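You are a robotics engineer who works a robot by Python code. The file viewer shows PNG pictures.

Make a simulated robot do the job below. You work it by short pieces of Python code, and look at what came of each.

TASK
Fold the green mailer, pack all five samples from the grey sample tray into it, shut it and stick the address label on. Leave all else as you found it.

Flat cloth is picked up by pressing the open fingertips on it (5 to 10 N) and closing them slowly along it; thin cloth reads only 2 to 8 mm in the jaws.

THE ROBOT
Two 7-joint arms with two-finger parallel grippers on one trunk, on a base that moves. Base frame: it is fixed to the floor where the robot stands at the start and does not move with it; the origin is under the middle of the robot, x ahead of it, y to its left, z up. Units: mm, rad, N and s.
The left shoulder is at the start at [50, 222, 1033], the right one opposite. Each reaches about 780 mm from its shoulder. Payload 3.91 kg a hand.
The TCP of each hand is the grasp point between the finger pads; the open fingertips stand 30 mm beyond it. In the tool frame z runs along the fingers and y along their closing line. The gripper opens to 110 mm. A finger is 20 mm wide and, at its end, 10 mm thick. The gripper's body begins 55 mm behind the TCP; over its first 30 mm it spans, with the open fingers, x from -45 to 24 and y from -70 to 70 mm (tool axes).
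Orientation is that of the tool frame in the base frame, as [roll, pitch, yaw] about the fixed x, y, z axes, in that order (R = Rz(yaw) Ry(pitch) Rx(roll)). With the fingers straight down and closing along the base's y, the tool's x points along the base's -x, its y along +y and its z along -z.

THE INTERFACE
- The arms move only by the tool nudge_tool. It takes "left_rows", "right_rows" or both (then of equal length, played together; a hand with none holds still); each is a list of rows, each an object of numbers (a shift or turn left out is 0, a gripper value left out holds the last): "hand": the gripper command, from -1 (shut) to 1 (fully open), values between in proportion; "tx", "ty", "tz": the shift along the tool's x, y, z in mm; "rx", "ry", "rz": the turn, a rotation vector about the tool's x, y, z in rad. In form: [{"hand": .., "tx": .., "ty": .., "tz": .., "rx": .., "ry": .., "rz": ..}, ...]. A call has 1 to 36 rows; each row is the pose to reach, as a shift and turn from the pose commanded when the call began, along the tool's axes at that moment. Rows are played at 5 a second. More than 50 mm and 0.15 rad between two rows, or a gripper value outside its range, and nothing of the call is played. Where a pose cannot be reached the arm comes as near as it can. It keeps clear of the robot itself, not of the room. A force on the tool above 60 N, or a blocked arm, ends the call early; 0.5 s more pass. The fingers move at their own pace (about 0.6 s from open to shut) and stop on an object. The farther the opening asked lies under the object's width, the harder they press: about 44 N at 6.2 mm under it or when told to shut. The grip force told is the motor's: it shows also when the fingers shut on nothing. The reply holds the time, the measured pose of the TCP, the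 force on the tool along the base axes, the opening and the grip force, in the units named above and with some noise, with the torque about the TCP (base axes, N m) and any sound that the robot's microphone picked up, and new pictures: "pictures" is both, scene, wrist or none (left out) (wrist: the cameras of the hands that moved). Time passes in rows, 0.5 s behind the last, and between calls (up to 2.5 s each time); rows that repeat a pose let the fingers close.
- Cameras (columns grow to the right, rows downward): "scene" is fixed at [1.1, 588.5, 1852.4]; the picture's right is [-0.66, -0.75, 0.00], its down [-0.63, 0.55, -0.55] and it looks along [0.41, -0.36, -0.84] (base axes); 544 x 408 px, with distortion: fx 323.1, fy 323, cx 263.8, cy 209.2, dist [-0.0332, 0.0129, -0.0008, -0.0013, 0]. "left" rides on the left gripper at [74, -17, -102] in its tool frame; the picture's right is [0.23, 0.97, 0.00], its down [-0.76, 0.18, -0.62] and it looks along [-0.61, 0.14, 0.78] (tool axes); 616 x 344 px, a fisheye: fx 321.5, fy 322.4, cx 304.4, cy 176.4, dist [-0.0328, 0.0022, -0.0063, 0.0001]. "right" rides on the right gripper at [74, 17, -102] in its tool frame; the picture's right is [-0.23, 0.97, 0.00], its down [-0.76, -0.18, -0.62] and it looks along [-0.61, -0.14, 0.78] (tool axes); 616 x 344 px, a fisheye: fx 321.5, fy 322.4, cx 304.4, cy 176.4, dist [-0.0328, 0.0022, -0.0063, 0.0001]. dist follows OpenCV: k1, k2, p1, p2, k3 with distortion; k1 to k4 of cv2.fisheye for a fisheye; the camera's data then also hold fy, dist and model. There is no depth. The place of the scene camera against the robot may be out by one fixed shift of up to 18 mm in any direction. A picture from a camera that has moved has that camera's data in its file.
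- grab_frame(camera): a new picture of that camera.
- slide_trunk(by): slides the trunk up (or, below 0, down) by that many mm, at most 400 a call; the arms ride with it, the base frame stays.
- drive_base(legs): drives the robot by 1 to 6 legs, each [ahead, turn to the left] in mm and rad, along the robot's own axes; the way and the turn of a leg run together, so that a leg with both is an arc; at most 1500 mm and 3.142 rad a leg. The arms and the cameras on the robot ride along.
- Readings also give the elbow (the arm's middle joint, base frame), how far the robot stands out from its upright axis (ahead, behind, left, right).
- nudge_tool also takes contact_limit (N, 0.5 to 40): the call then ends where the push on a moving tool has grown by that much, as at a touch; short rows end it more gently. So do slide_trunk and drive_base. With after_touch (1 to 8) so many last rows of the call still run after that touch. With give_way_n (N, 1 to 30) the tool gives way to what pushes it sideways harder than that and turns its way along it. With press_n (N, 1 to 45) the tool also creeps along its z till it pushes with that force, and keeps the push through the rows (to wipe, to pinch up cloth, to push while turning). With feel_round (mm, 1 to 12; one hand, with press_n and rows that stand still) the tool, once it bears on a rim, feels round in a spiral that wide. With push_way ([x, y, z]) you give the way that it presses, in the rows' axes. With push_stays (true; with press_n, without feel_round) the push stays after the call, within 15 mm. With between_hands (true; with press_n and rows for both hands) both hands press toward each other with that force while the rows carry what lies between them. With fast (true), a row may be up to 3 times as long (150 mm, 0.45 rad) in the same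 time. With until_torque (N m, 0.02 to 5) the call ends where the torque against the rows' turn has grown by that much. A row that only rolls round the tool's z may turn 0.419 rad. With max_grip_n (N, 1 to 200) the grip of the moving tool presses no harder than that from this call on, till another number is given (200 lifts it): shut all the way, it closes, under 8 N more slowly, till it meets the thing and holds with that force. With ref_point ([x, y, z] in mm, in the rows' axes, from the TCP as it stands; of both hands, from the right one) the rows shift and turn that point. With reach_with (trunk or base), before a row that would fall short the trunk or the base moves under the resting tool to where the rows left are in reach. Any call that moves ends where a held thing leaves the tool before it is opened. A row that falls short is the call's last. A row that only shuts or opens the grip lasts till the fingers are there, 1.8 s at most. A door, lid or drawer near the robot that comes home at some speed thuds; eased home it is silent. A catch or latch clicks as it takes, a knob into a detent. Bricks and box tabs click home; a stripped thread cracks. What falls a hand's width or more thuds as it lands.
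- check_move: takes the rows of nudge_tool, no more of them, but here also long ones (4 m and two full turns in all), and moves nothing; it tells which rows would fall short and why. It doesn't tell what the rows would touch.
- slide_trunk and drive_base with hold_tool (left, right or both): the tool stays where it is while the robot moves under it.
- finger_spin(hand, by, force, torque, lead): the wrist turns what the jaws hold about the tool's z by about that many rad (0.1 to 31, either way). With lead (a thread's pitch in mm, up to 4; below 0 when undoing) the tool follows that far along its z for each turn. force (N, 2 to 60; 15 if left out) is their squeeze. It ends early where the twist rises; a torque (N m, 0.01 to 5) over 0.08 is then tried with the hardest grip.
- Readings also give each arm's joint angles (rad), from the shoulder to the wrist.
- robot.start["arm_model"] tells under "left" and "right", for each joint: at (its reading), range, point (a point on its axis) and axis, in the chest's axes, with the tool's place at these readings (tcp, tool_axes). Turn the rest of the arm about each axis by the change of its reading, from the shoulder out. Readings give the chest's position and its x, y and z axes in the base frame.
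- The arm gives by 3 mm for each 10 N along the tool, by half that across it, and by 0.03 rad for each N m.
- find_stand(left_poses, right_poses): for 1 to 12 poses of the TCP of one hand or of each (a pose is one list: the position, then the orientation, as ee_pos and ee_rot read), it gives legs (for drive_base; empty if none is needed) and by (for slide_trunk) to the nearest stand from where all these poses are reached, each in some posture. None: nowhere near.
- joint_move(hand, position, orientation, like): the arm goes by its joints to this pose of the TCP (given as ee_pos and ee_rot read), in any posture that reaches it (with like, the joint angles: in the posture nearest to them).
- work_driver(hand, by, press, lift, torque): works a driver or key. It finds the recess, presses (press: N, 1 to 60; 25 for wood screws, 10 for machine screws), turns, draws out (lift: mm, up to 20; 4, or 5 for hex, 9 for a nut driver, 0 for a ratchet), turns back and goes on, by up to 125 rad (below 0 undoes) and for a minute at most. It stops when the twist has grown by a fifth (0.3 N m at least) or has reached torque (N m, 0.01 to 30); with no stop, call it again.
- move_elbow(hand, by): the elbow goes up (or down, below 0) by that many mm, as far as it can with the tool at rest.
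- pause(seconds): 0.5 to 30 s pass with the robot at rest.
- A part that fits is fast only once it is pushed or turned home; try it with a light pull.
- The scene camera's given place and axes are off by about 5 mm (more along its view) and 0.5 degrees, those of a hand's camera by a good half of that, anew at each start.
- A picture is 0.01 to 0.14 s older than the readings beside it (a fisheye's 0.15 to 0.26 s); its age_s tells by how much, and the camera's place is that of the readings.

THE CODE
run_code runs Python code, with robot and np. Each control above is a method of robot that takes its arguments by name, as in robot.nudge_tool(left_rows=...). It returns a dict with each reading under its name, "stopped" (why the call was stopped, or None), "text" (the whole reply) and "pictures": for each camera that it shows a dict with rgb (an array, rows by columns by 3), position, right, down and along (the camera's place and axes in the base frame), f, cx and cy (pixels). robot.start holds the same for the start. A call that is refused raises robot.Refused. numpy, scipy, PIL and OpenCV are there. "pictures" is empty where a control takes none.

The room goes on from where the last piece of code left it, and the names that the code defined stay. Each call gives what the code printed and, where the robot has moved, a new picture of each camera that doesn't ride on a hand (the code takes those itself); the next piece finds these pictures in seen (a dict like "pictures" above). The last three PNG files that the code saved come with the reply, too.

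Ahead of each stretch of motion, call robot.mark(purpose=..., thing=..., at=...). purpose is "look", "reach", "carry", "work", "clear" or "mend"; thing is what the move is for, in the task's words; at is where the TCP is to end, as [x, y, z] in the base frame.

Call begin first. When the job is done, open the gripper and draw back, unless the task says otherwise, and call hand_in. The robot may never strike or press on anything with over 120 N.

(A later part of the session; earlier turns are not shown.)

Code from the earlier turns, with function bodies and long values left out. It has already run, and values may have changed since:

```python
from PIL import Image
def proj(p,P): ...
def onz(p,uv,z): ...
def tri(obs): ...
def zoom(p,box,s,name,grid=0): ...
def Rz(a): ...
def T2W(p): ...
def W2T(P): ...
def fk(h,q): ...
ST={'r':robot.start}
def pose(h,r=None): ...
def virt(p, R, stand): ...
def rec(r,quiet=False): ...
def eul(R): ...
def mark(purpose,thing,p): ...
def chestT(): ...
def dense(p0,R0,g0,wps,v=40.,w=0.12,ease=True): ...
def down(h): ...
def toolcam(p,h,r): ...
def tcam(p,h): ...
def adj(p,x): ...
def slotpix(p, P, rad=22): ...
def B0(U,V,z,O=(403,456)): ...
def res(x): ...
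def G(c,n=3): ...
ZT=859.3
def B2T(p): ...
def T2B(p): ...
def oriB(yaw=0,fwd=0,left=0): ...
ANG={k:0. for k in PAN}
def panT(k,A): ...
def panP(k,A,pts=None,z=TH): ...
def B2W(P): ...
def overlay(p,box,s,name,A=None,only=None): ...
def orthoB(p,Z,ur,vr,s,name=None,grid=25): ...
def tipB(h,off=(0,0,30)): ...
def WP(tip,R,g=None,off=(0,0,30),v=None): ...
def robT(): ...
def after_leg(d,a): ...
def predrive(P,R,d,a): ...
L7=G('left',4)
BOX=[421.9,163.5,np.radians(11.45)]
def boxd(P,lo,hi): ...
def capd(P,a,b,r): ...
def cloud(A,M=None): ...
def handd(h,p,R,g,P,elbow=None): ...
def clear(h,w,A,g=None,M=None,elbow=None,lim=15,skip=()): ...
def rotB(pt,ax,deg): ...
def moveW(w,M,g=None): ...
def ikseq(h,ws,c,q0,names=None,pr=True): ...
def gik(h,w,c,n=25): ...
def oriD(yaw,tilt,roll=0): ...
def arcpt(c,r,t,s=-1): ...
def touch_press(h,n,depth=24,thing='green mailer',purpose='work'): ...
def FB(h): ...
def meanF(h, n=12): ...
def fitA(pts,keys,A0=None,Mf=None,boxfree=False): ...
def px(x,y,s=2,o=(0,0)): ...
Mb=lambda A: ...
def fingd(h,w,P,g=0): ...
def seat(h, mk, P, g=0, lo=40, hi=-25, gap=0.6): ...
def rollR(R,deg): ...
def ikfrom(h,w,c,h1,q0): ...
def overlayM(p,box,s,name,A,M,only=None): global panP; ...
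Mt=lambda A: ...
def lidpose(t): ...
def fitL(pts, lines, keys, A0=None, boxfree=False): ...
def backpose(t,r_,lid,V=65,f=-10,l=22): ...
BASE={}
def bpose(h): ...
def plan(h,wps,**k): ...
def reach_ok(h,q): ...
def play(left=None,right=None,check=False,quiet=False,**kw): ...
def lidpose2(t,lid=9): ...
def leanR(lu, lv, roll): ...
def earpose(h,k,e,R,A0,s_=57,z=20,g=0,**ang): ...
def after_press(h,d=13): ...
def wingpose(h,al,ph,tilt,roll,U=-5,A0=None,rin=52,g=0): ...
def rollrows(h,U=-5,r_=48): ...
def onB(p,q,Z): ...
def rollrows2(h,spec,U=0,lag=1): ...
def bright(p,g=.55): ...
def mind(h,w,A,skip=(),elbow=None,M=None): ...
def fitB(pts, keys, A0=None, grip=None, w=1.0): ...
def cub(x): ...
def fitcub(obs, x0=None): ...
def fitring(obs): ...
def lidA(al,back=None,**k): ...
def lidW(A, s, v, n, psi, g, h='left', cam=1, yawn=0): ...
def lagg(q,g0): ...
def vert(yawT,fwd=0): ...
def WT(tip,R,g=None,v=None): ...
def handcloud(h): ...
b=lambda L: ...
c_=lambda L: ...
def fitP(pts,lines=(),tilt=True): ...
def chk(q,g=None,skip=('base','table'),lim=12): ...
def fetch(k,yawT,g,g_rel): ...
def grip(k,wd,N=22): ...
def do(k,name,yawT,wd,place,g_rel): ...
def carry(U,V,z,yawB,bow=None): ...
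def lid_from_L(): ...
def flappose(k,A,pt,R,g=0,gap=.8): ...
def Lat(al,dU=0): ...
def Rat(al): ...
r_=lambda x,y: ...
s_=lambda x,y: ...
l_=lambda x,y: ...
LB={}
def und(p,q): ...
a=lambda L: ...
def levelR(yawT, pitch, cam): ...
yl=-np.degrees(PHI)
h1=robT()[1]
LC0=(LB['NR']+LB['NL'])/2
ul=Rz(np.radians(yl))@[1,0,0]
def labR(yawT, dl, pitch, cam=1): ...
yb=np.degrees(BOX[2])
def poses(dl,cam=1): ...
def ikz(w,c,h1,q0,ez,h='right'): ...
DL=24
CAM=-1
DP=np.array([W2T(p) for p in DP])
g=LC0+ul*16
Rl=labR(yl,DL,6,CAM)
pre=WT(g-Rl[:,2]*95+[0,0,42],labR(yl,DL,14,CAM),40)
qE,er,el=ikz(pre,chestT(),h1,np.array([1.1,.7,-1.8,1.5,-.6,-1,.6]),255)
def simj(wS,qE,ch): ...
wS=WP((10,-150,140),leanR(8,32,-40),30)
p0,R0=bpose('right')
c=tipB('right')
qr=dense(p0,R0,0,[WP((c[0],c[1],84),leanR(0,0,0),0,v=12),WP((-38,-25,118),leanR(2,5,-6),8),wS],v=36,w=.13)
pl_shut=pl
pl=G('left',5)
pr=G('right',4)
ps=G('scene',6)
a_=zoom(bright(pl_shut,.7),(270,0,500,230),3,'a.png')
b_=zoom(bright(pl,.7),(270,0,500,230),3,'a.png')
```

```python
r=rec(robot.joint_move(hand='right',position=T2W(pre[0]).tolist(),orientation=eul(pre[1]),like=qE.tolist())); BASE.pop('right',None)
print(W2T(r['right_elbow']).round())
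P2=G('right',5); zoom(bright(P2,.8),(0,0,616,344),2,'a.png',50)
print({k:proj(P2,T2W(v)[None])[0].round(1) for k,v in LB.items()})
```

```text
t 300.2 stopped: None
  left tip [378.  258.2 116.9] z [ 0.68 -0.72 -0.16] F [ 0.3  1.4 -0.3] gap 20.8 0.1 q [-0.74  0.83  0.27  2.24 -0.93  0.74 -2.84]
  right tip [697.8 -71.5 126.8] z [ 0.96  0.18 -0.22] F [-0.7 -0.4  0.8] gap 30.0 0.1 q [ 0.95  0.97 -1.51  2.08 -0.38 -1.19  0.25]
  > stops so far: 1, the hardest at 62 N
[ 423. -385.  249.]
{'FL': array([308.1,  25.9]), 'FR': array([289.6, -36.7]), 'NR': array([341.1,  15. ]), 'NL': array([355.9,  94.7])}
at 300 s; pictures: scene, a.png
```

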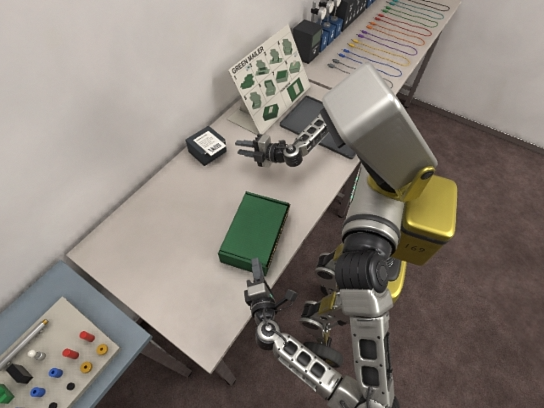

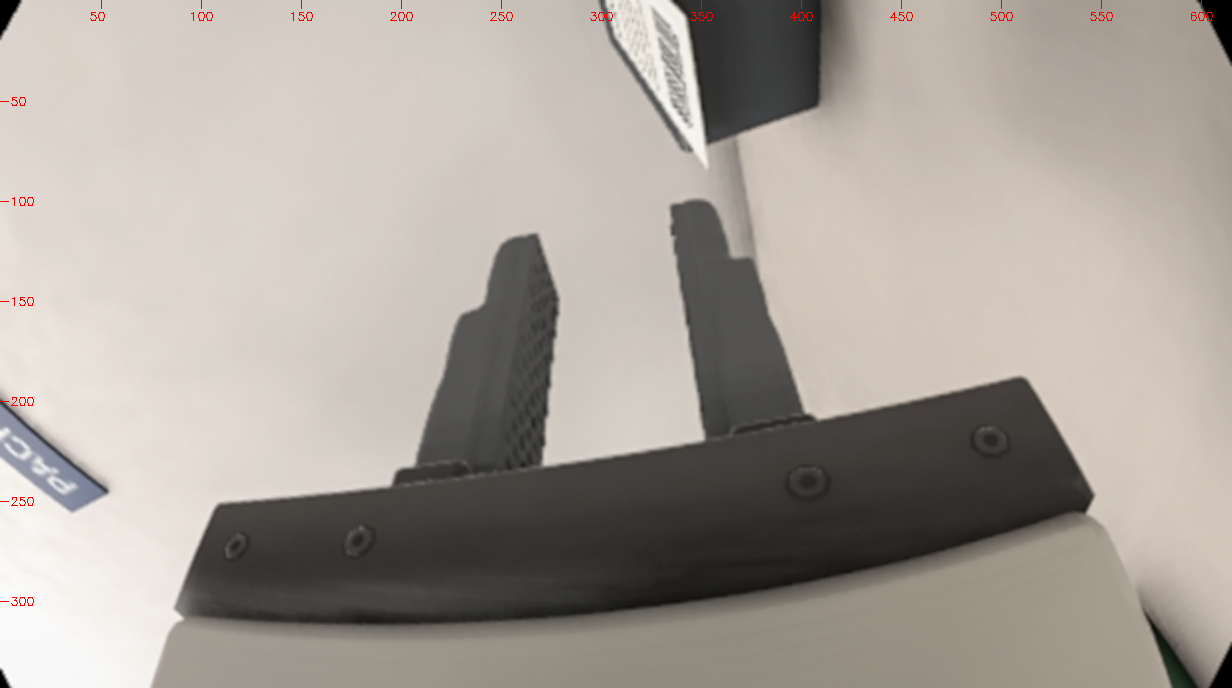

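```python
zoom(bright(P2,.8),(290,0,420,95),9,'a.png',10)
ps=G('scene',10)
for nm,a_,b_,c2,d_ in (('NR',(742,445),(271,33),(455,65),(340,1.5)),('NL',(500,612),(339,72),(330,385),(353,84.5))):
    for obs in ([(ps,s_(*a_)),(P2,np.array(d_))],[(L7,px(*b_)),(P2,np.array(d_))],[(ps,s_(*a_)),(L7,px(*b_)),(pl_shut,l_(*c2)),(P2,np.array(d_))]):
        X,e=tri(obs); print(nm,W2T(X).round(1),X.round(1),e)
```

```text
NR [774.  -93.7  71.1] [774.3  91.4 930.4] [array([-0. , -0.7]), array([3.8, 1.6])]
NR [778.4 -94.1  72. ] [778.6  92.1 931.3] [array([ 0., -0.]), array([-0., -0.])]
NR [774.6 -93.1  72.8] [774.7  92.1 932.1] [array([-0.3, -1. ]), array([-0.3, -1.2]), array([0.8, 0.7]), array([1.2, 3. ])]
NL [787.6 -17.2  72.1] [769.4 168.9 931.4] [array([-0.2, -0.9]), array([3.8, 1.7])]
NL [790.2 -17.8  73.4] [772.1 169.  932.7] [array([-0.4,  0.4]), array([1. , 0.1])]
NL [787.5 -17.2  73.3] [769.4 169.  932.6] [array([-0.2, -1.1]), array([-0.2, -0.7]), array([0.4, 0.6]), array([2.5, 2.3])]
at 300 s; pictures: a.png
```

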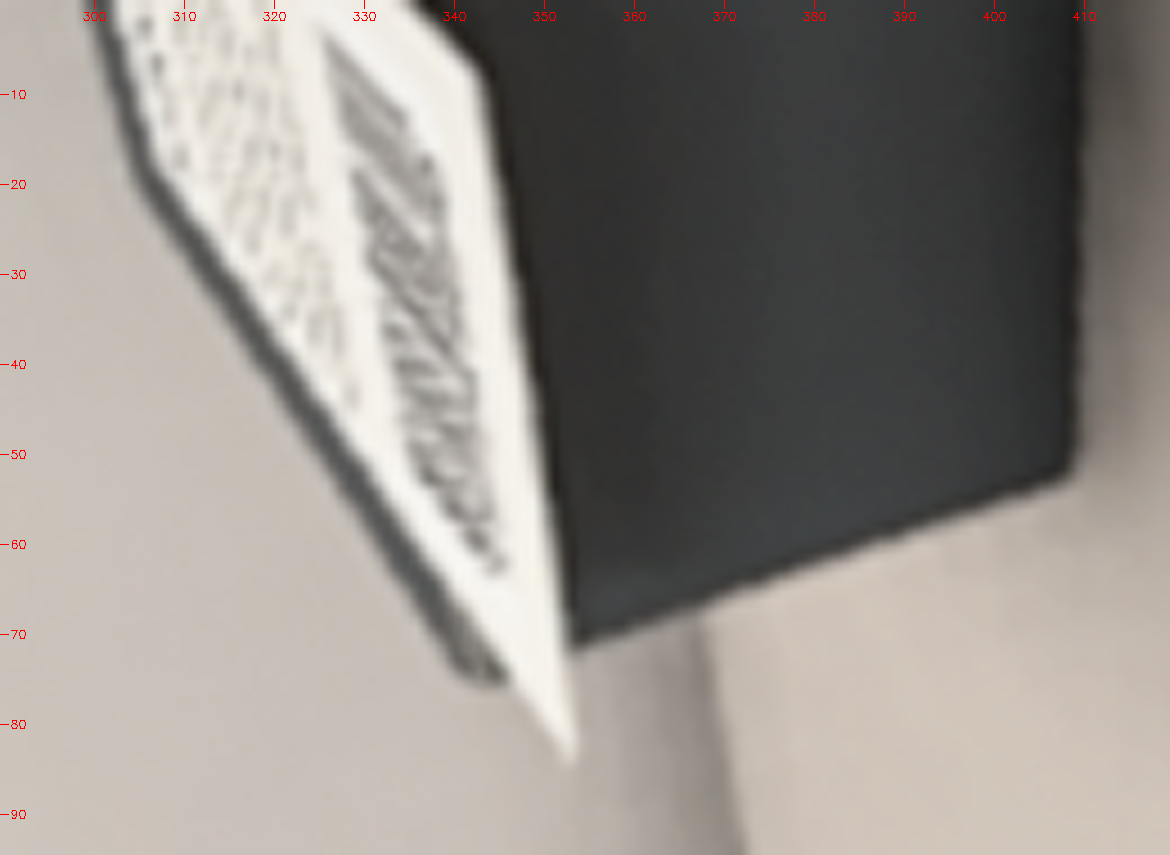

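```python
for nm,a_,b_,c2,d_ in (('NR',(742,445),(271,33),(455,65),(343.2,7.5)),('NL',(500,612),(339,72),(330,385),(353.2,85)),('FL',(207,358),(335,151),(193,492),(306.5,17.5))):
    X,e=tri([(ps,s_(*a_)),(L7,px(*b_)),(pl_shut,l_(*c2))]+[(P2,np.array(d_))]*4); LB[nm]=W2T(X); print(nm,LB[nm].round(1),X.round(1),e[:4])
print('dispenser foot',onz(P2,np.array([(409,52.)]),ZT+1).round(1))
LC0=(LB['NR']+LB['NL'])/2; print(T2W(LC0))
Rl=labR(yl,DL,5,CAM); g=LC0+ul*14
w=WT(g-Rl[:,2]*40,Rl,30)
qr=plan('right',[w],v=20,w=.08); print(len(qr),clear('right',w,ANG,lim=20))
if reach_ok('right',qr+[WT(g,Rl,30)]):
    mark('reach','address label',WT(g,Rl)[0]); play(right=qr); print(W2T(ST['r']['right_elbow']).round())
    P3=G('right',5); zoom(bright(P3,.8),(0,0,616,344),2,'a.png',50); zoom(bright(P3,.8),(250,0,400,170),7,'b.png',10)
    print({k:proj(P3,T2W(v)[None])[0].round(1) for k,v in LB.items()})
```

```text
NR [772.6 -91.2  73.2] [772.3  93.5 932.5] [array([-0.2, -0.5]), array([ 0.1, -1.7]), array([0.7, 0.8]), array([-0.7,  0.4])]
NL [788.4 -17.8  73.6] [770.4 168.5 932.9] [array([-0.3, -1.3]), array([-0.6, -0.3]), array([0.1, 0.5]), array([1.3, 0.7])]
FL [902.3 -42.8  73.7] [887.  171.1 933. ] [array([ 0. , -1.5]), array([-1.1, -0.6]), array([0.5, 1.2]), array([0.9, 0.6])]
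dispenser foot [[804.  187.7 860.3]]
[771.384 131.034 932.708]
5 body/table:12
t 302.2 stopped: None
  left tip [378.  258.2 116.9] z [ 0.68 -0.72 -0.16] F [-0.5 -0.4 -0.7] gap 20.8 0.1 q [-0.74  0.83  0.26  2.24 -0.93  0.74 -2.84]
  right tip [755.  -65.6  77.8] z [ 0.98  0.18 -0.09] F [ 1.  -0.1 -0.5] gap 30.0 0.1 q [ 0.87  0.8  -1.52  1.69 -0.68 -1.05  0.43]
  > right joints allow a turn about the tool's z of: [4.363, -4.014]
  > stops so far: 1, the hardest at 62 N
[ 436. -347.  215.]
{'FL': array([291.7,  41.7]), 'FR': array([264.8, -22.6]), 'NR': array([292.4,  59.9]), 'NL': array([319.5, 147.3])}
at 302 s; pictures: scene, a.png, b.png
```

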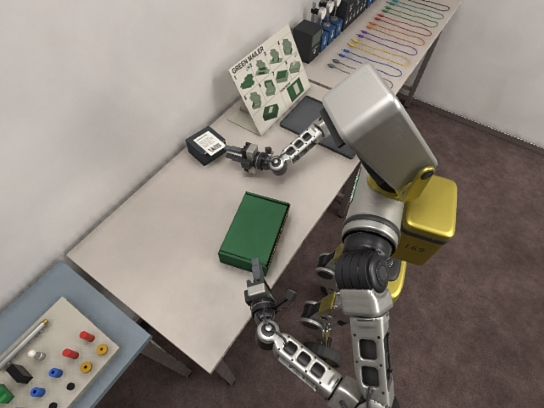

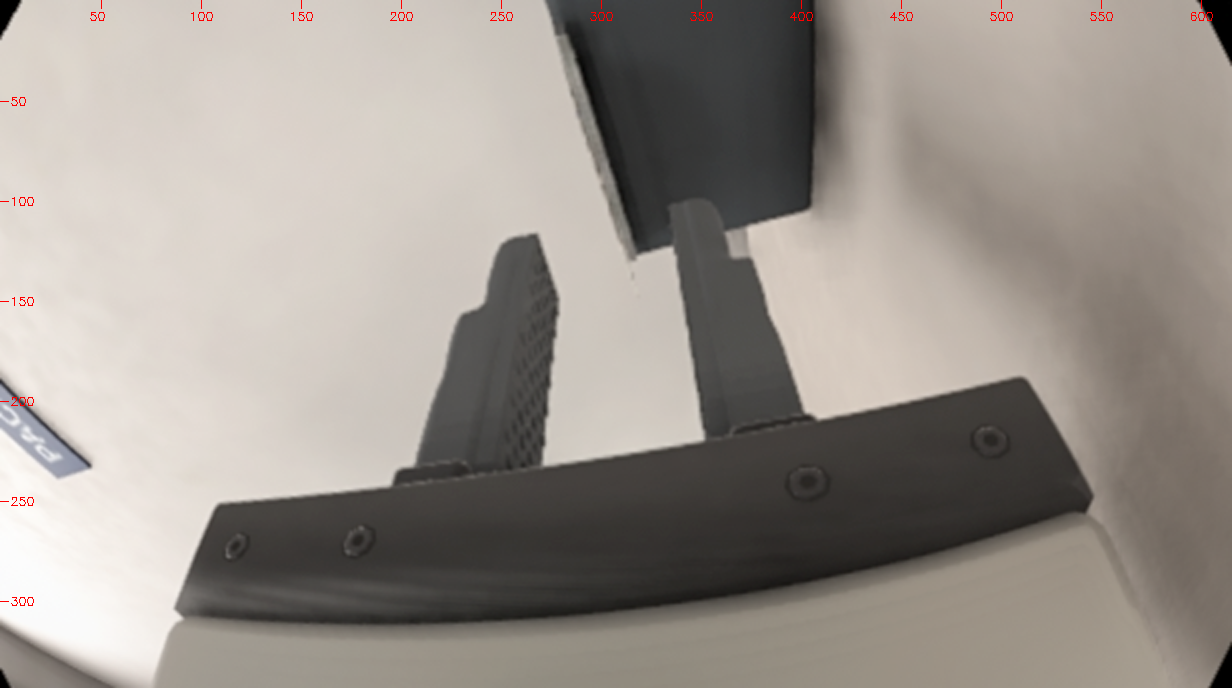

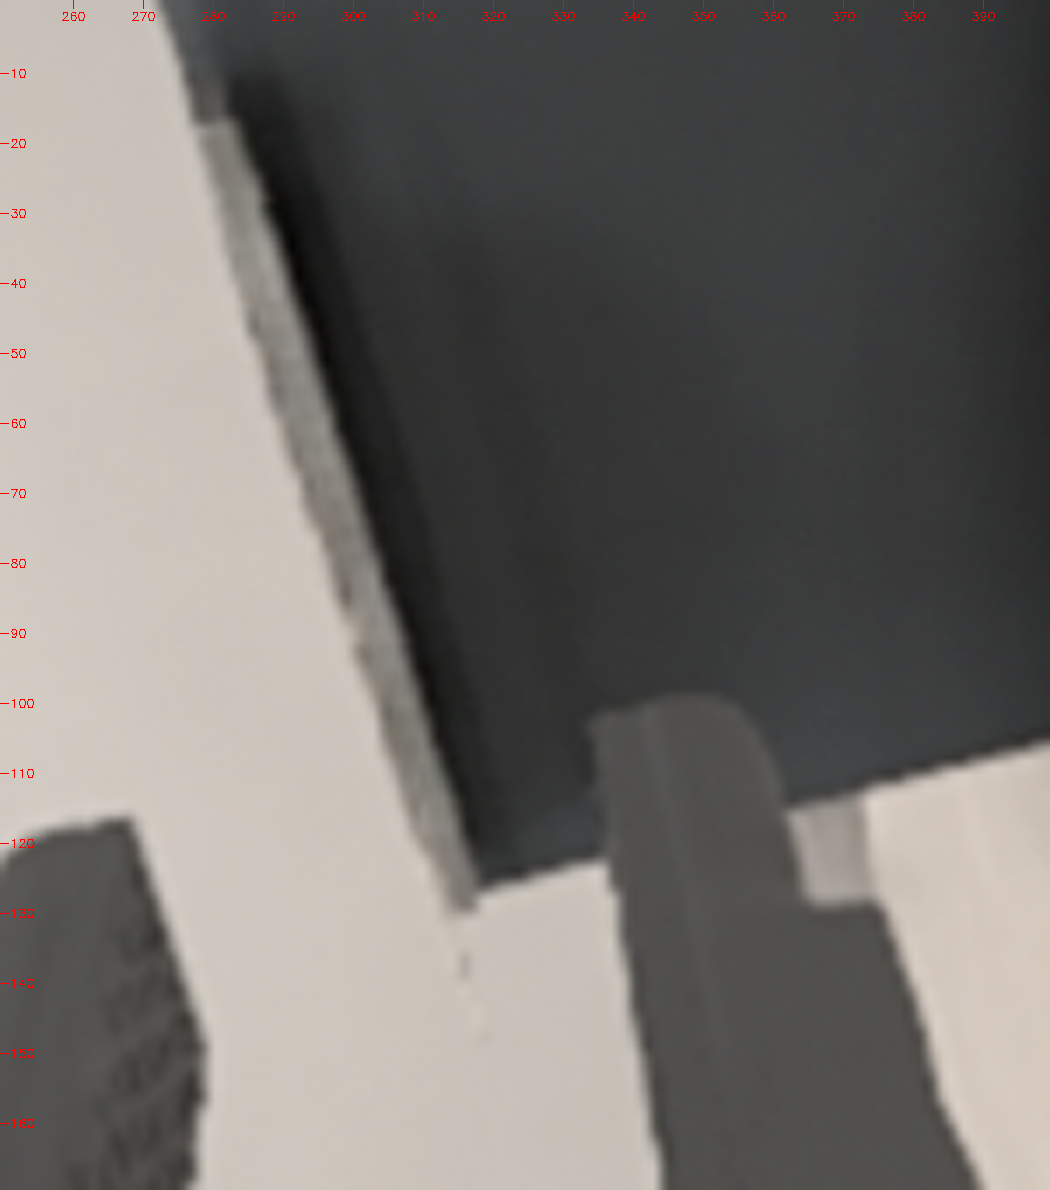

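```python
print('cam Z',W2T(P3['position'])[2]); X,e=tri([(P2,np.array((342,75.))),(P3,np.array((315,129.)))]); print('bar',X.round(1),e)
X,e=tri([(P2,np.array((353.2,85.))),(P3,np.array((318.6,148.5)))]); print('NL',X.round(1),e)
Rl=labR(yl,DL,4,CAM); g=LC0+ul*15; g[2]=73.0
qr=plan('right',[WT(g-Rl[:,2]*15,Rl,24),WT(g,Rl,18)],v=10,w=.08)
mark('reach','address label',qr[-1][0]); r=play(right=qr,contact_limit=5)
if r['stopped'] is None:
    p,R=pose('right'); dz=73.2-(p+R@[0,0,30])[2]; print('dz',dz)
    play(right=[(p+[0,0,dz],R,8),(p+[0,0,dz],R,0),(p+[0,0,dz],R,0)],max_grip_n=200)
P4=G('right',5); zoom(bright(P4,.8),(220,0,420,220),5,'b.png',10); zoom(bright(G('scene',6),.8),(180,118,250,178),12,'a.png',5)
```

```text
cam Z 68.28263640790031
bar [794.1 178.3 933.8] [array([1.3, 1. ]), array([-1.4, -1.4])]
NL [769.1 166.6 933.9] [array([0.7, 0.5]), array([-0.7, -0.7])]
t 305.1 stopped: None
  left tip [378.  258.2 116.9] z [ 0.68 -0.72 -0.16] F [0.8 0.2 0. ] gap 20.8 0.0 q [-0.74  0.83  0.26  2.24 -0.93  0.74 -2.84]
  right tip [795.1 -57.5  71.8] z [ 0.98  0.19 -0.06] F [ 0.5 -0.3 -0.2] gap 18.3 0.1 q [ 0.92  0.71 -1.53  1.48 -0.72 -0.96  0.49]
  > right joints allow a turn about the tool's z of: [4.363, -4.014]
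  > stops so far: 1, the hardest at 62 N
dz 1.4444884304135712
t 305.8 stopped: None
  left tip [377.5 258.2 116.9] z [ 0.68 -0.72 -0.16] F [-0.  -0.5  0.1] gap 20.8 0.1 q [-0.74  0.83  0.26  2.24 -0.93  0.74 -2.84]
  right tip [796.2 -57.2  77.6] z [ 0.98  0.18 -0.05] F [-0.7  0.4  4.9] gap 0.2 44.5 q [ 0.92  0.72 -1.52  1.49 -0.72 -0.96  0.49]
  > right joints allow a turn about the tool's z of: [4.363, -4.014]
  > stops so far: 1, the hardest at 62 N
at 306 s; pictures: scene, b.png, a.png
```

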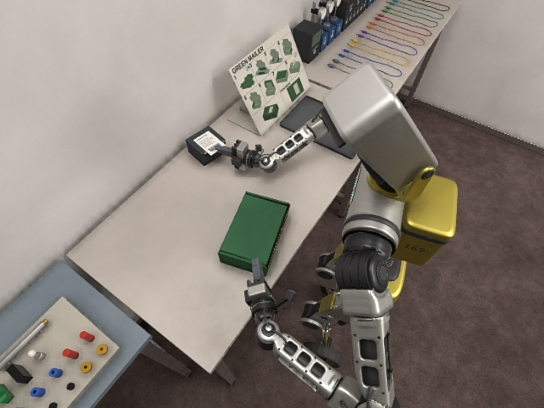

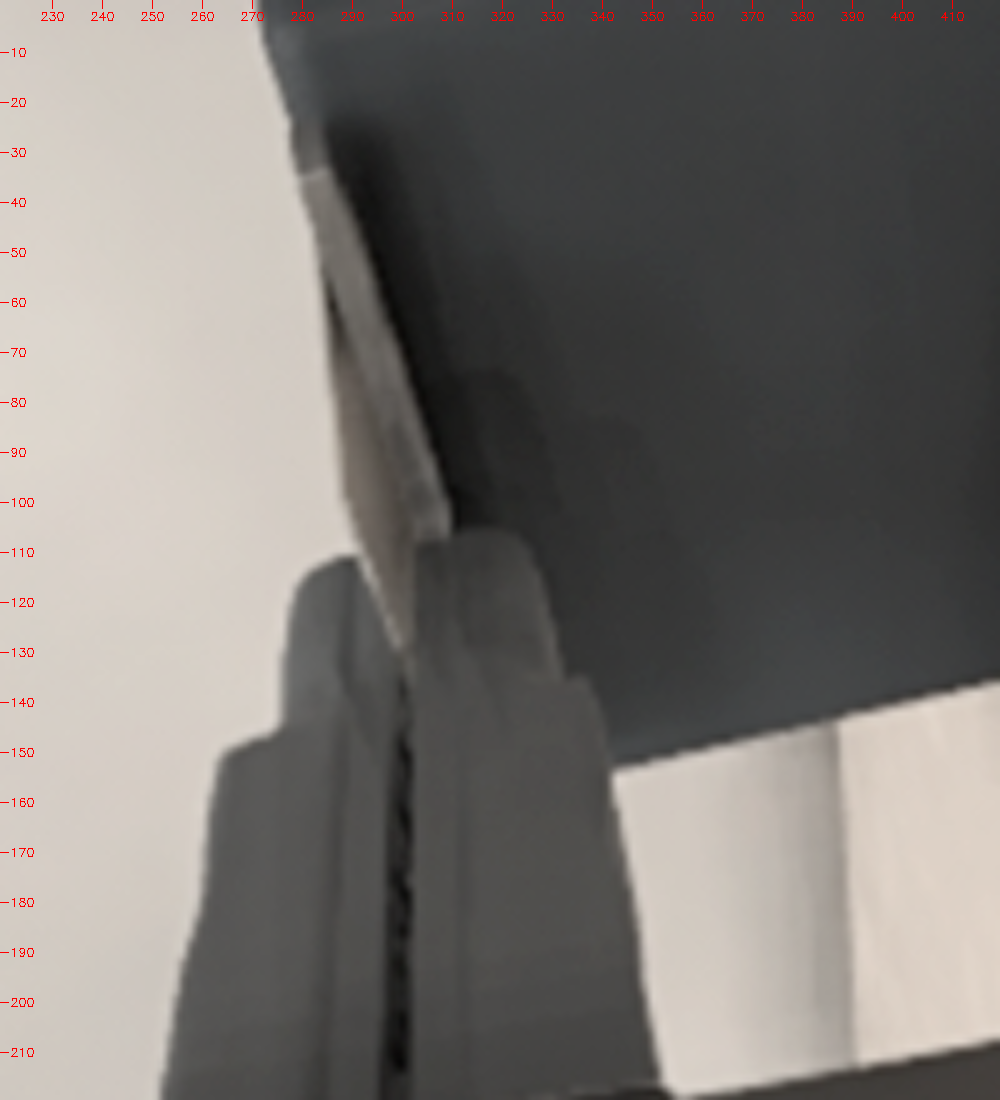

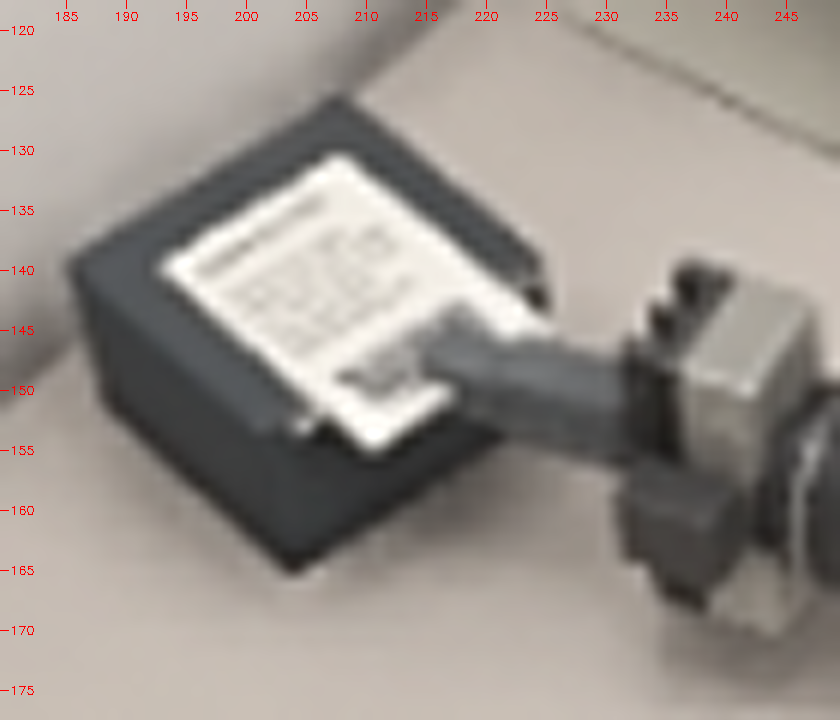

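```python
p,R=pose('right'); BASE.pop('right',None); Rg_=R.copy(); pg_=p.copy()
print(ST['r']['chest position'],ST['r']['right_wrist_torque'])
qr=[(p-ul*b_+[0,0,u_],R,0) for b_,u_ in ((0,2),(0.5,5),(1,9),(2,13),(4,17),(7,21))]
mark('carry','address label',qr[-1][0]); r=play(right=qr,contact_limit=14); print(r['right_wrist_torque'])
P5=G('right',5); zoom(bright(P5,.8),(0,0,616,344),2,'b.png',50); zoom(bright(G('scene',6),.8),(180,118,250,178),12,'a.png',5)
pl=G('left',5); zoom(bright(pl,.8),(200,0,320,80),8,'c.png',10)
```

```text
[112.5, 36.4, 1213.2] [-0.04, -0.3, 0.04]
t 307.5 stopped: None
  left tip [378.  258.2 116.9] z [ 0.68 -0.72 -0.16] F [-0.  -0.5 -0.5] gap 20.8 0.2 q [-0.74  0.83  0.26  2.24 -0.93  0.74 -2.84]
  right tip [789.  -56.3  95.4] z [ 0.98  0.18 -0.06] F [ 0.1 -0.3  0. ] gap 0.2 44.1 q [ 0.94  0.75 -1.51  1.58 -0.66 -0.98  0.42]
  > right joints allow a turn about the tool's z of: [4.363, -4.014]
  > stops so far: 1, the hardest at 62 N
[-0.02, 0.0, -0.03]
at 308 s; pictures: scene, b.png, a.png, c.png
```

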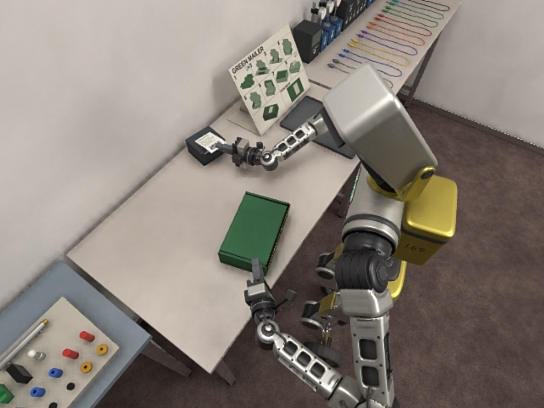

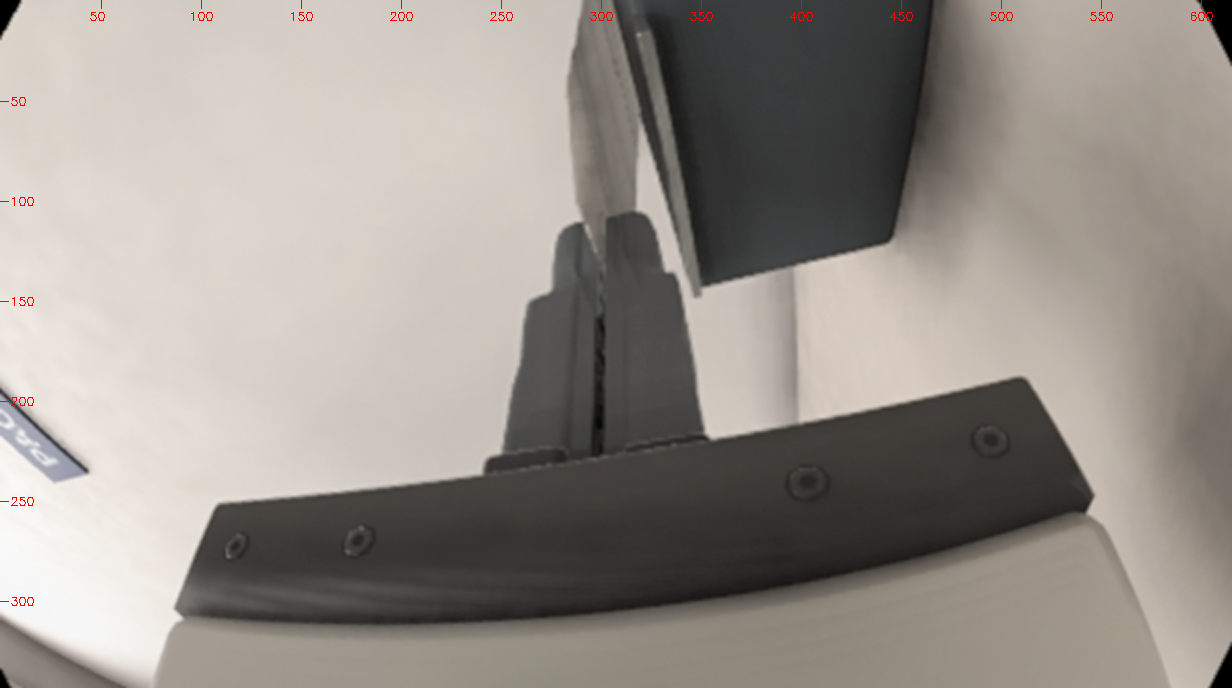

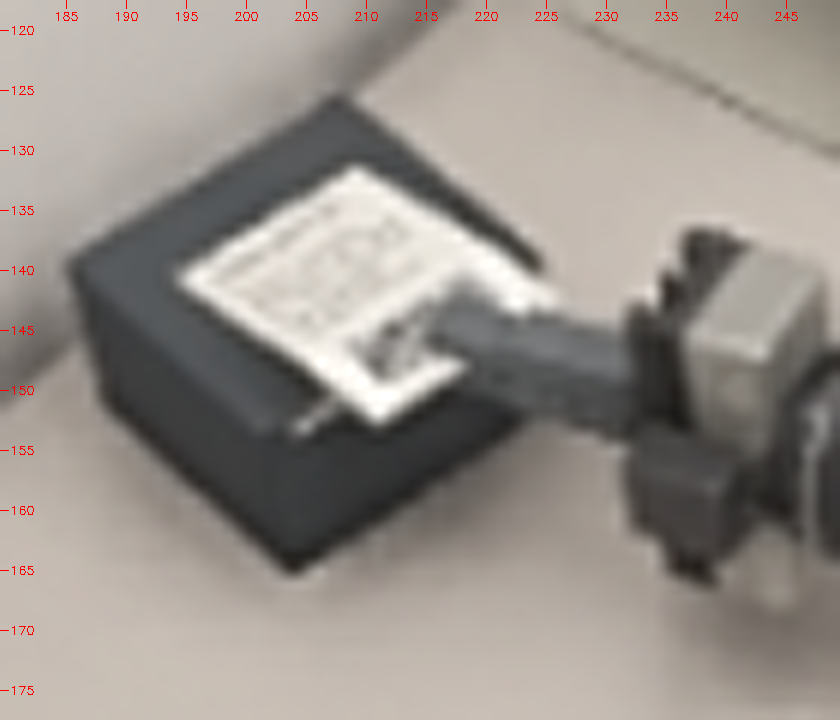

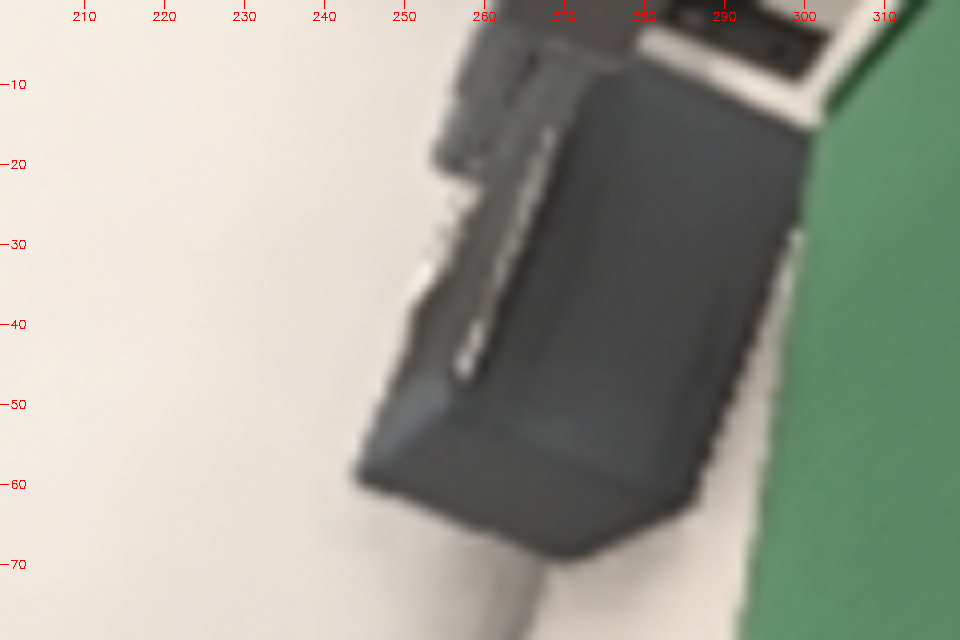

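```python
GR=Rz(np.radians(yl)).T@Rg_   # hand in the label's frame as gripped (4 deg nose down)
tipg=Rz(np.radians(yl)).T@(pg_+Rg_@[0,0,30]-LC0); print('tip in label frame',tipg.round(1))
p,R=pose('right'); t0=p+R@[0,0,30]
qr=plan('right',[WT(t0-ul*10+[0,0,28],labR(yl,DL,2,CAM),0,v=18),WT(t0+[-45,32,66],labR(yl+8,DL,2,CAM),0),WT((716,22,176),labR(yl+16,DL,2,CAM),0)],v=30,w=.1)
print(len(qr),[clear('right',w,ANG,lim=20) for w in qr])
if reach_ok('right',qr):
    mark('carry','address label',WP((-38,-20,92),labR(yb,DL,9,CAM))[0]); r=play(right=qr,quiet=True)
    if r['stopped'] is None:
        r=rec(robot.drive_base(legs=[[-115,0]])); BASE.clear()
    print(robT(),W2T(r['right_elbow']).round())
P6=G('right',5); zoom(bright(P6,.8),(0,0,616,344),2,'b.png',50); ps=G('scene',6); zoom(bright(ps,.8),(180,118,320,290),5,'a.png',10)
pl=G('left',5); zoom(bright(pl,.8),(0,0,616,344),2,'c.png',50)
```

```text
tip in label frame [15.8  1.1  4.1]
7 ['', '', '', '', '', '', '']
t 310.8 stopped: None
  left tip [266.4 229.6 118.1] z [ 0.68 -0.72 -0.16] F [-0.8 -0.1 -0.1] gap 20.8 0.1 q [-0.74  0.83  0.26  2.23 -0.93  0.74 -2.84]
  right tip [605.8  -5.4 173.9] z [ 0.9   0.44 -0.03] F [ 0.6 -0.7 -0.6] gap 0.2 44.3 q [ 1.05  0.83 -1.54  1.94 -0.56 -0.94  0.23]
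  > stops so far: 1, the hardest at 62 N
(array([  5.999, -18.537,   0.   ]), 0.247) [ 342. -374.  245.]
at 311 s; pictures: scene, b.png, a.png, c.png
```

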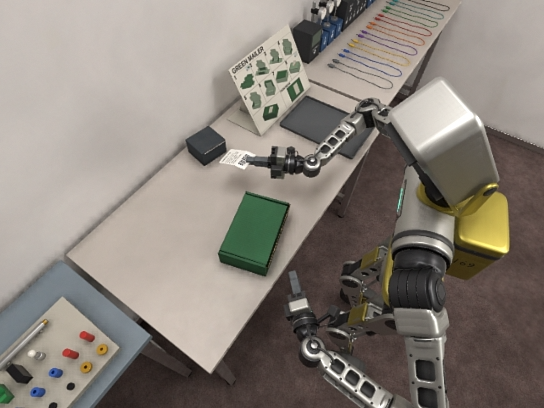

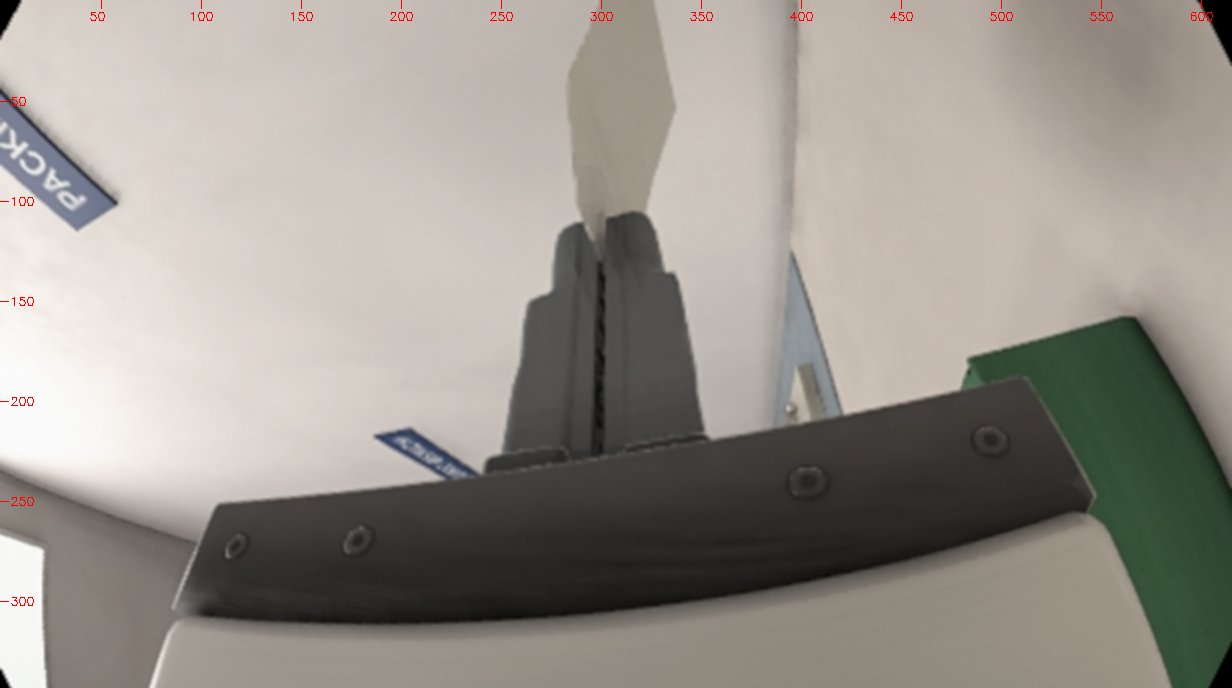

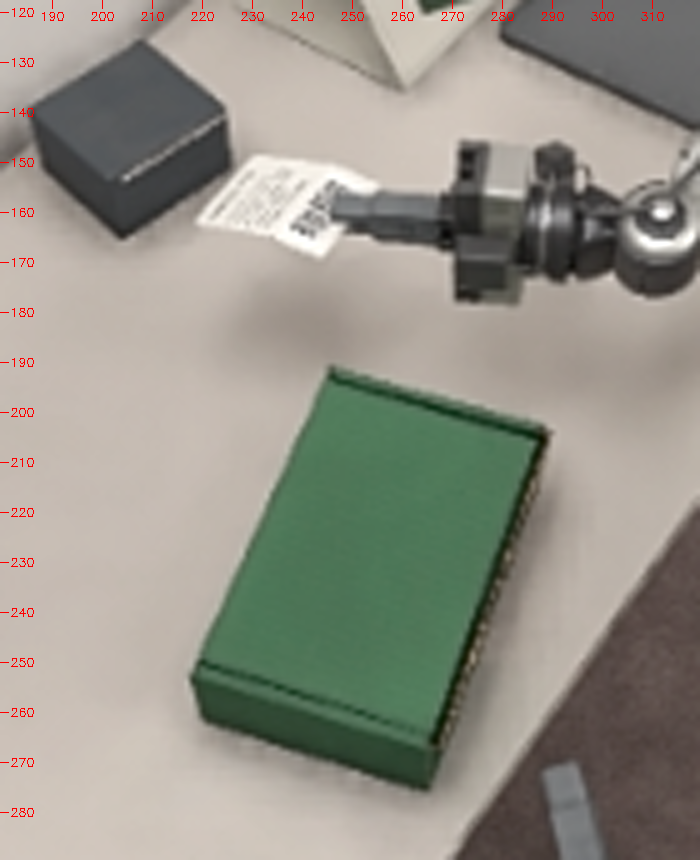

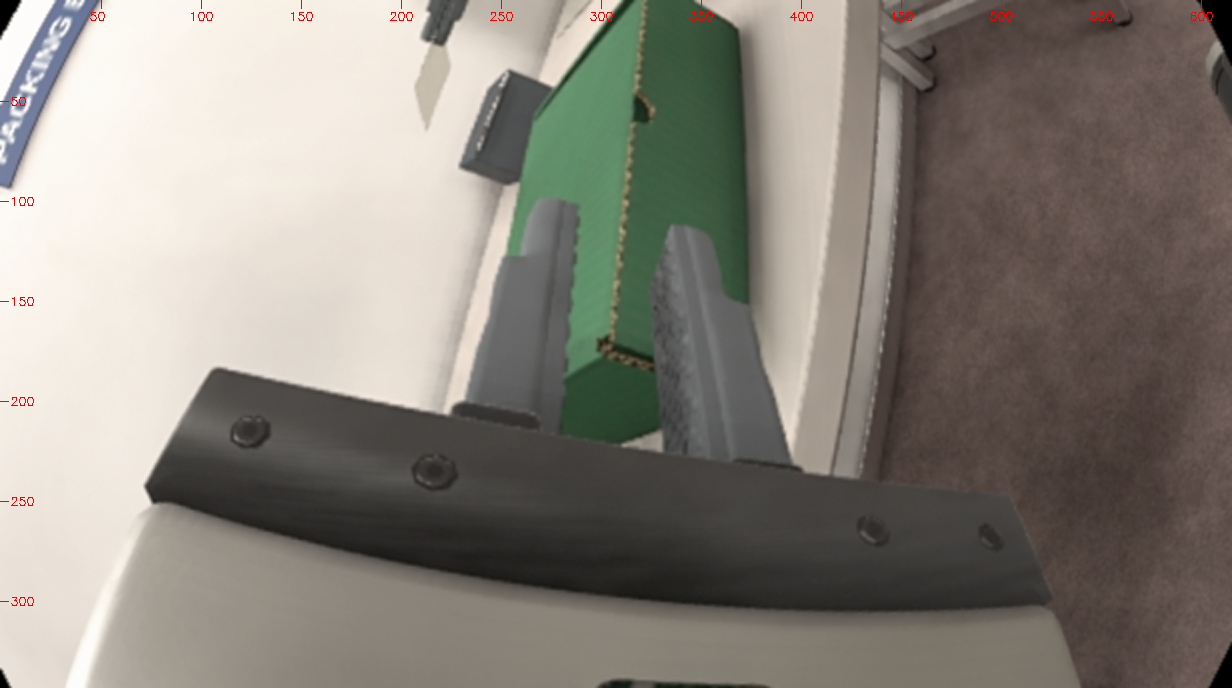

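```python
s5=lambda x,y:px(x,y,5,(180,118))
p,R=pose('right'); t0=p+R@[0,0,30]; Rlab=R@labR(0,DL,0,CAM).T; print('label yaw',np.degrees(np.arctan2(Rlab[1,0],Rlab[0,0])).round(1),Rlab[2].round(3))
for nm,obs in (('FL',[(ps,s5(196,222)),(P6,px(676,108)),(pl,px(451,62))]),('FL',[(ps,s5(196,222)),(P6,px(676,108))]),('NL',[(ps,s5(325,257)),(pl,px(427,130))]),('NR',[(ps,s5(378,182)),(P6,px(576,200))])):
    X,e=tri(obs); print(nm,(Rlab.T@(W2T(X)-t0)).round(1),e)
ps=G('scene',10); zoom(bright(ps,.7),(210,183,300,283),10,'a.png',5); zoom(bright(pl,.7),(255,0,395,230),4,'b.png',10); zoom(bright(P6,.7),(470,140,616,260),6,'c.png',10)
```

```text
label yaw 2.3 [-0.032 -0.004  0.999]
FL [ 68.8  14.9 -25. ] [array([ 8.8, -2.7]), array([-0.5, -7.8]), array([-6. , 16.8])]
FL [ 88.8  39.9 -25.7] [array([-0. , -0.1]), array([0.5, 0.3])]
NL [ -7.8  59.  -13.9] [array([-6.5,  5.4]), array([ -0. , -17.5])]
NR [-14.3 -35.7   0.4] [array([0. , 0.1]), array([-0.9, -0.6])]
at 311 s; pictures: a.png, b.png, c.png
```

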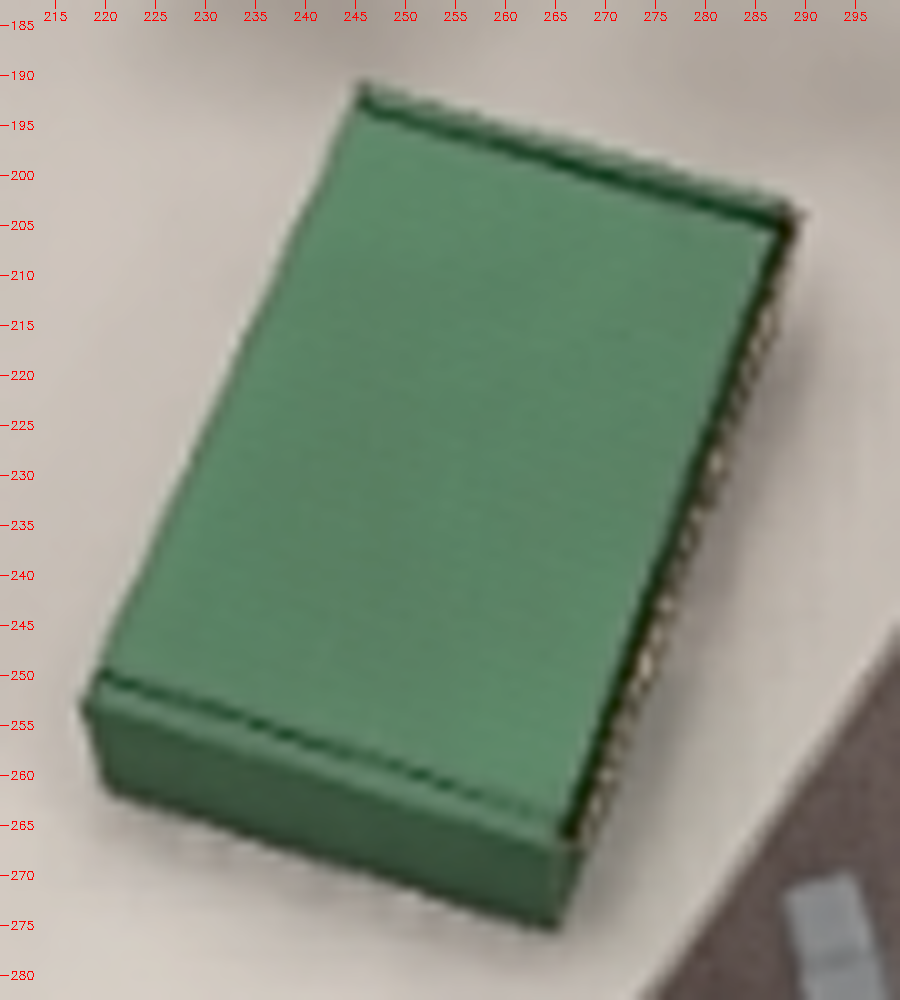

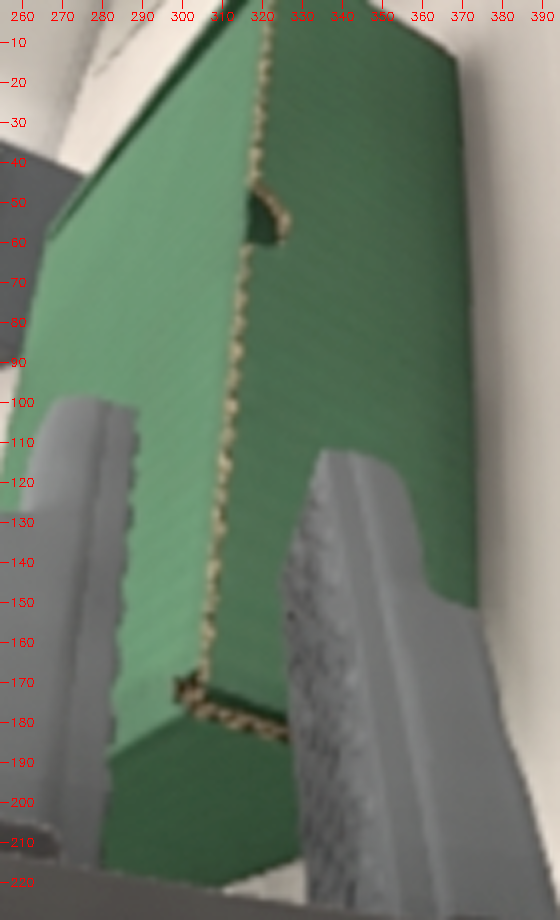

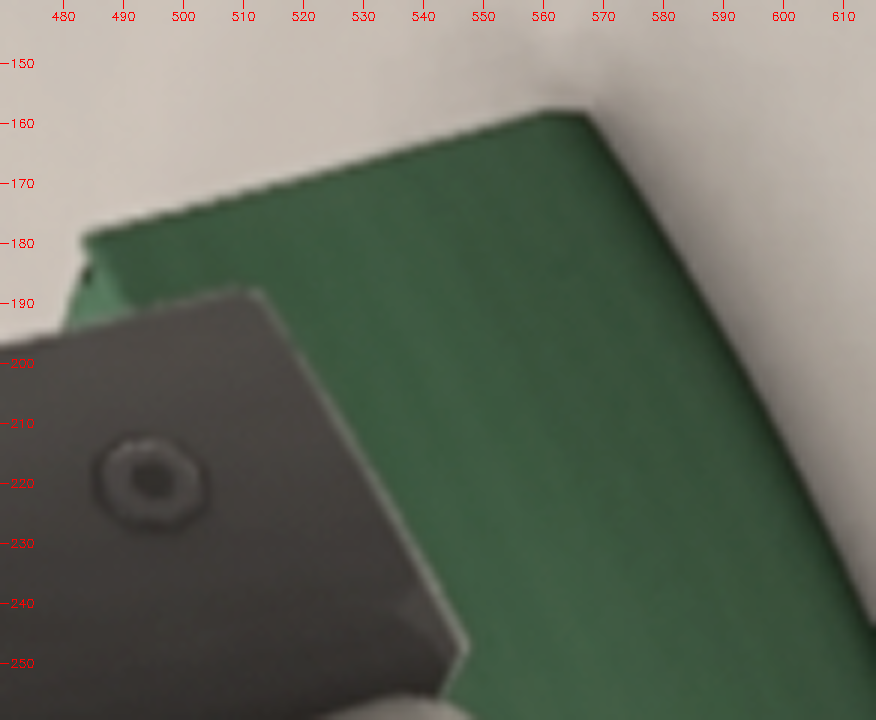

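```python
s_=lambda x,y:px(x,y,10,(210,183))
SP=[(ps,(79,-126.2,75),s_(360,80)),(ps,(-79,-126.2,75),s_(795,200)),(ps,(-79,126.2,1),s_(558,935)),(ps,(79,126.2,1),s_(110,795)),(ps,(79,126.2,75),s_(80,705))]
HP=[(P6,(79,-126.2,75),px(80,235,6,(470,140))),(P6,(79,-126.2,1),px(575,108,6,(470,140))),(pl,(-79,-126.2,1),px(457,58,4,(255,0))),(pl,(-79,126.2,75),px(185,712,4,(255,0)))]
fitP(SP,tilt=False); fitP(HP,tilt=False); B1,_=fitP(SP+HP,tilt=False); print(BOX); BOX[:]=B1
ANG.update(lidA(-1,back=90,front=86)); yb=np.degrees(BOX[2]); h1=robT()[1]; hd=Rz(h1)@[1,0,0]
LAYU,LAYV=2-57+15,-20-2
Rlay=labR(yb,DL,10,CAM)
for z in (125,100,91,88):
    w=WP((LAYU,LAYV,z),Rlay,0); q,er,el=ikz(w,chestT(),h1,np.array(ST['r']['right_joint angles']),240); print(z,round(er,1),q.round(2),el.round(),clear('right',w,ANG,elbow=el,lim=20))
qr=plan('right',[WT((540,40,176),labR(yb-8,DL,3,CAM),0),WP((LAYU-4,LAYV-8,160),labR(yb-1,DL,7,CAM),0),WP((LAYU-1,LAYV,134),Rlay,0,v=18)],v=30,w=.1)
print(len(qr),[clear('right',w,ANG,lim=14) for w in qr],reach_ok('right',qr+[WP((LAYU,LAYV,89),Rlay,0)]))
print(tipB('left'))
```

```text
box [464.  143.5  16.3] tilt 0.0 res [ 0.1  0.1 -0.3 -0.1  0.3  0.5 -0.2  0.1  0.2 -0.6]
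box [465.3 146.4  17.3] tilt 0.0 res [ 1.1  0.9  0.2 -0.3 -1.7  1.5 -0.9 -0.8]
box [465.3 146.   17.1] tilt 0.0 res [-1.2  0.6 -1.4 -0.2  0.1  0.7 -0.6  0.9 -0.3  0.3  1.6  0.8  0.8 -0.4 -1.5  1.2 -0.9 -1. ]
[np.float64(465.17010890644036), np.float64(147.00645194426784), np.float64(0.2853465139689537)]
125 0.0 [ 1.16  0.51 -1.93  2.14 -0.53 -1.28  0.28] [ 378. -286.  240.] 
100 0.0 [ 1.17  0.47 -2.02  2.07 -0.58 -1.29  0.37] [ 381. -276.  240.] f+/front:18 f+/lid:16 f+/tuck:18
91 0.0 [ 1.18  0.45 -2.06  2.05 -0.59 -1.3   0.41] [ 381. -272.  240.] f+/front:9 f+/lid:8 f-/lid:19 f+/tuck:9
88 0.0 [ 1.18  0.45 -2.07  2.04 -0.6  -1.3   0.42] [ 382. -270.  240.] f+/front:6 f+/lid:5 f-/lid:16 f+/tuck:6
10 ['', '', '', '', '', '', '', '', '', ''] True
[-165.352  138.563  118.087]
at 311 s; pictures: scene
```

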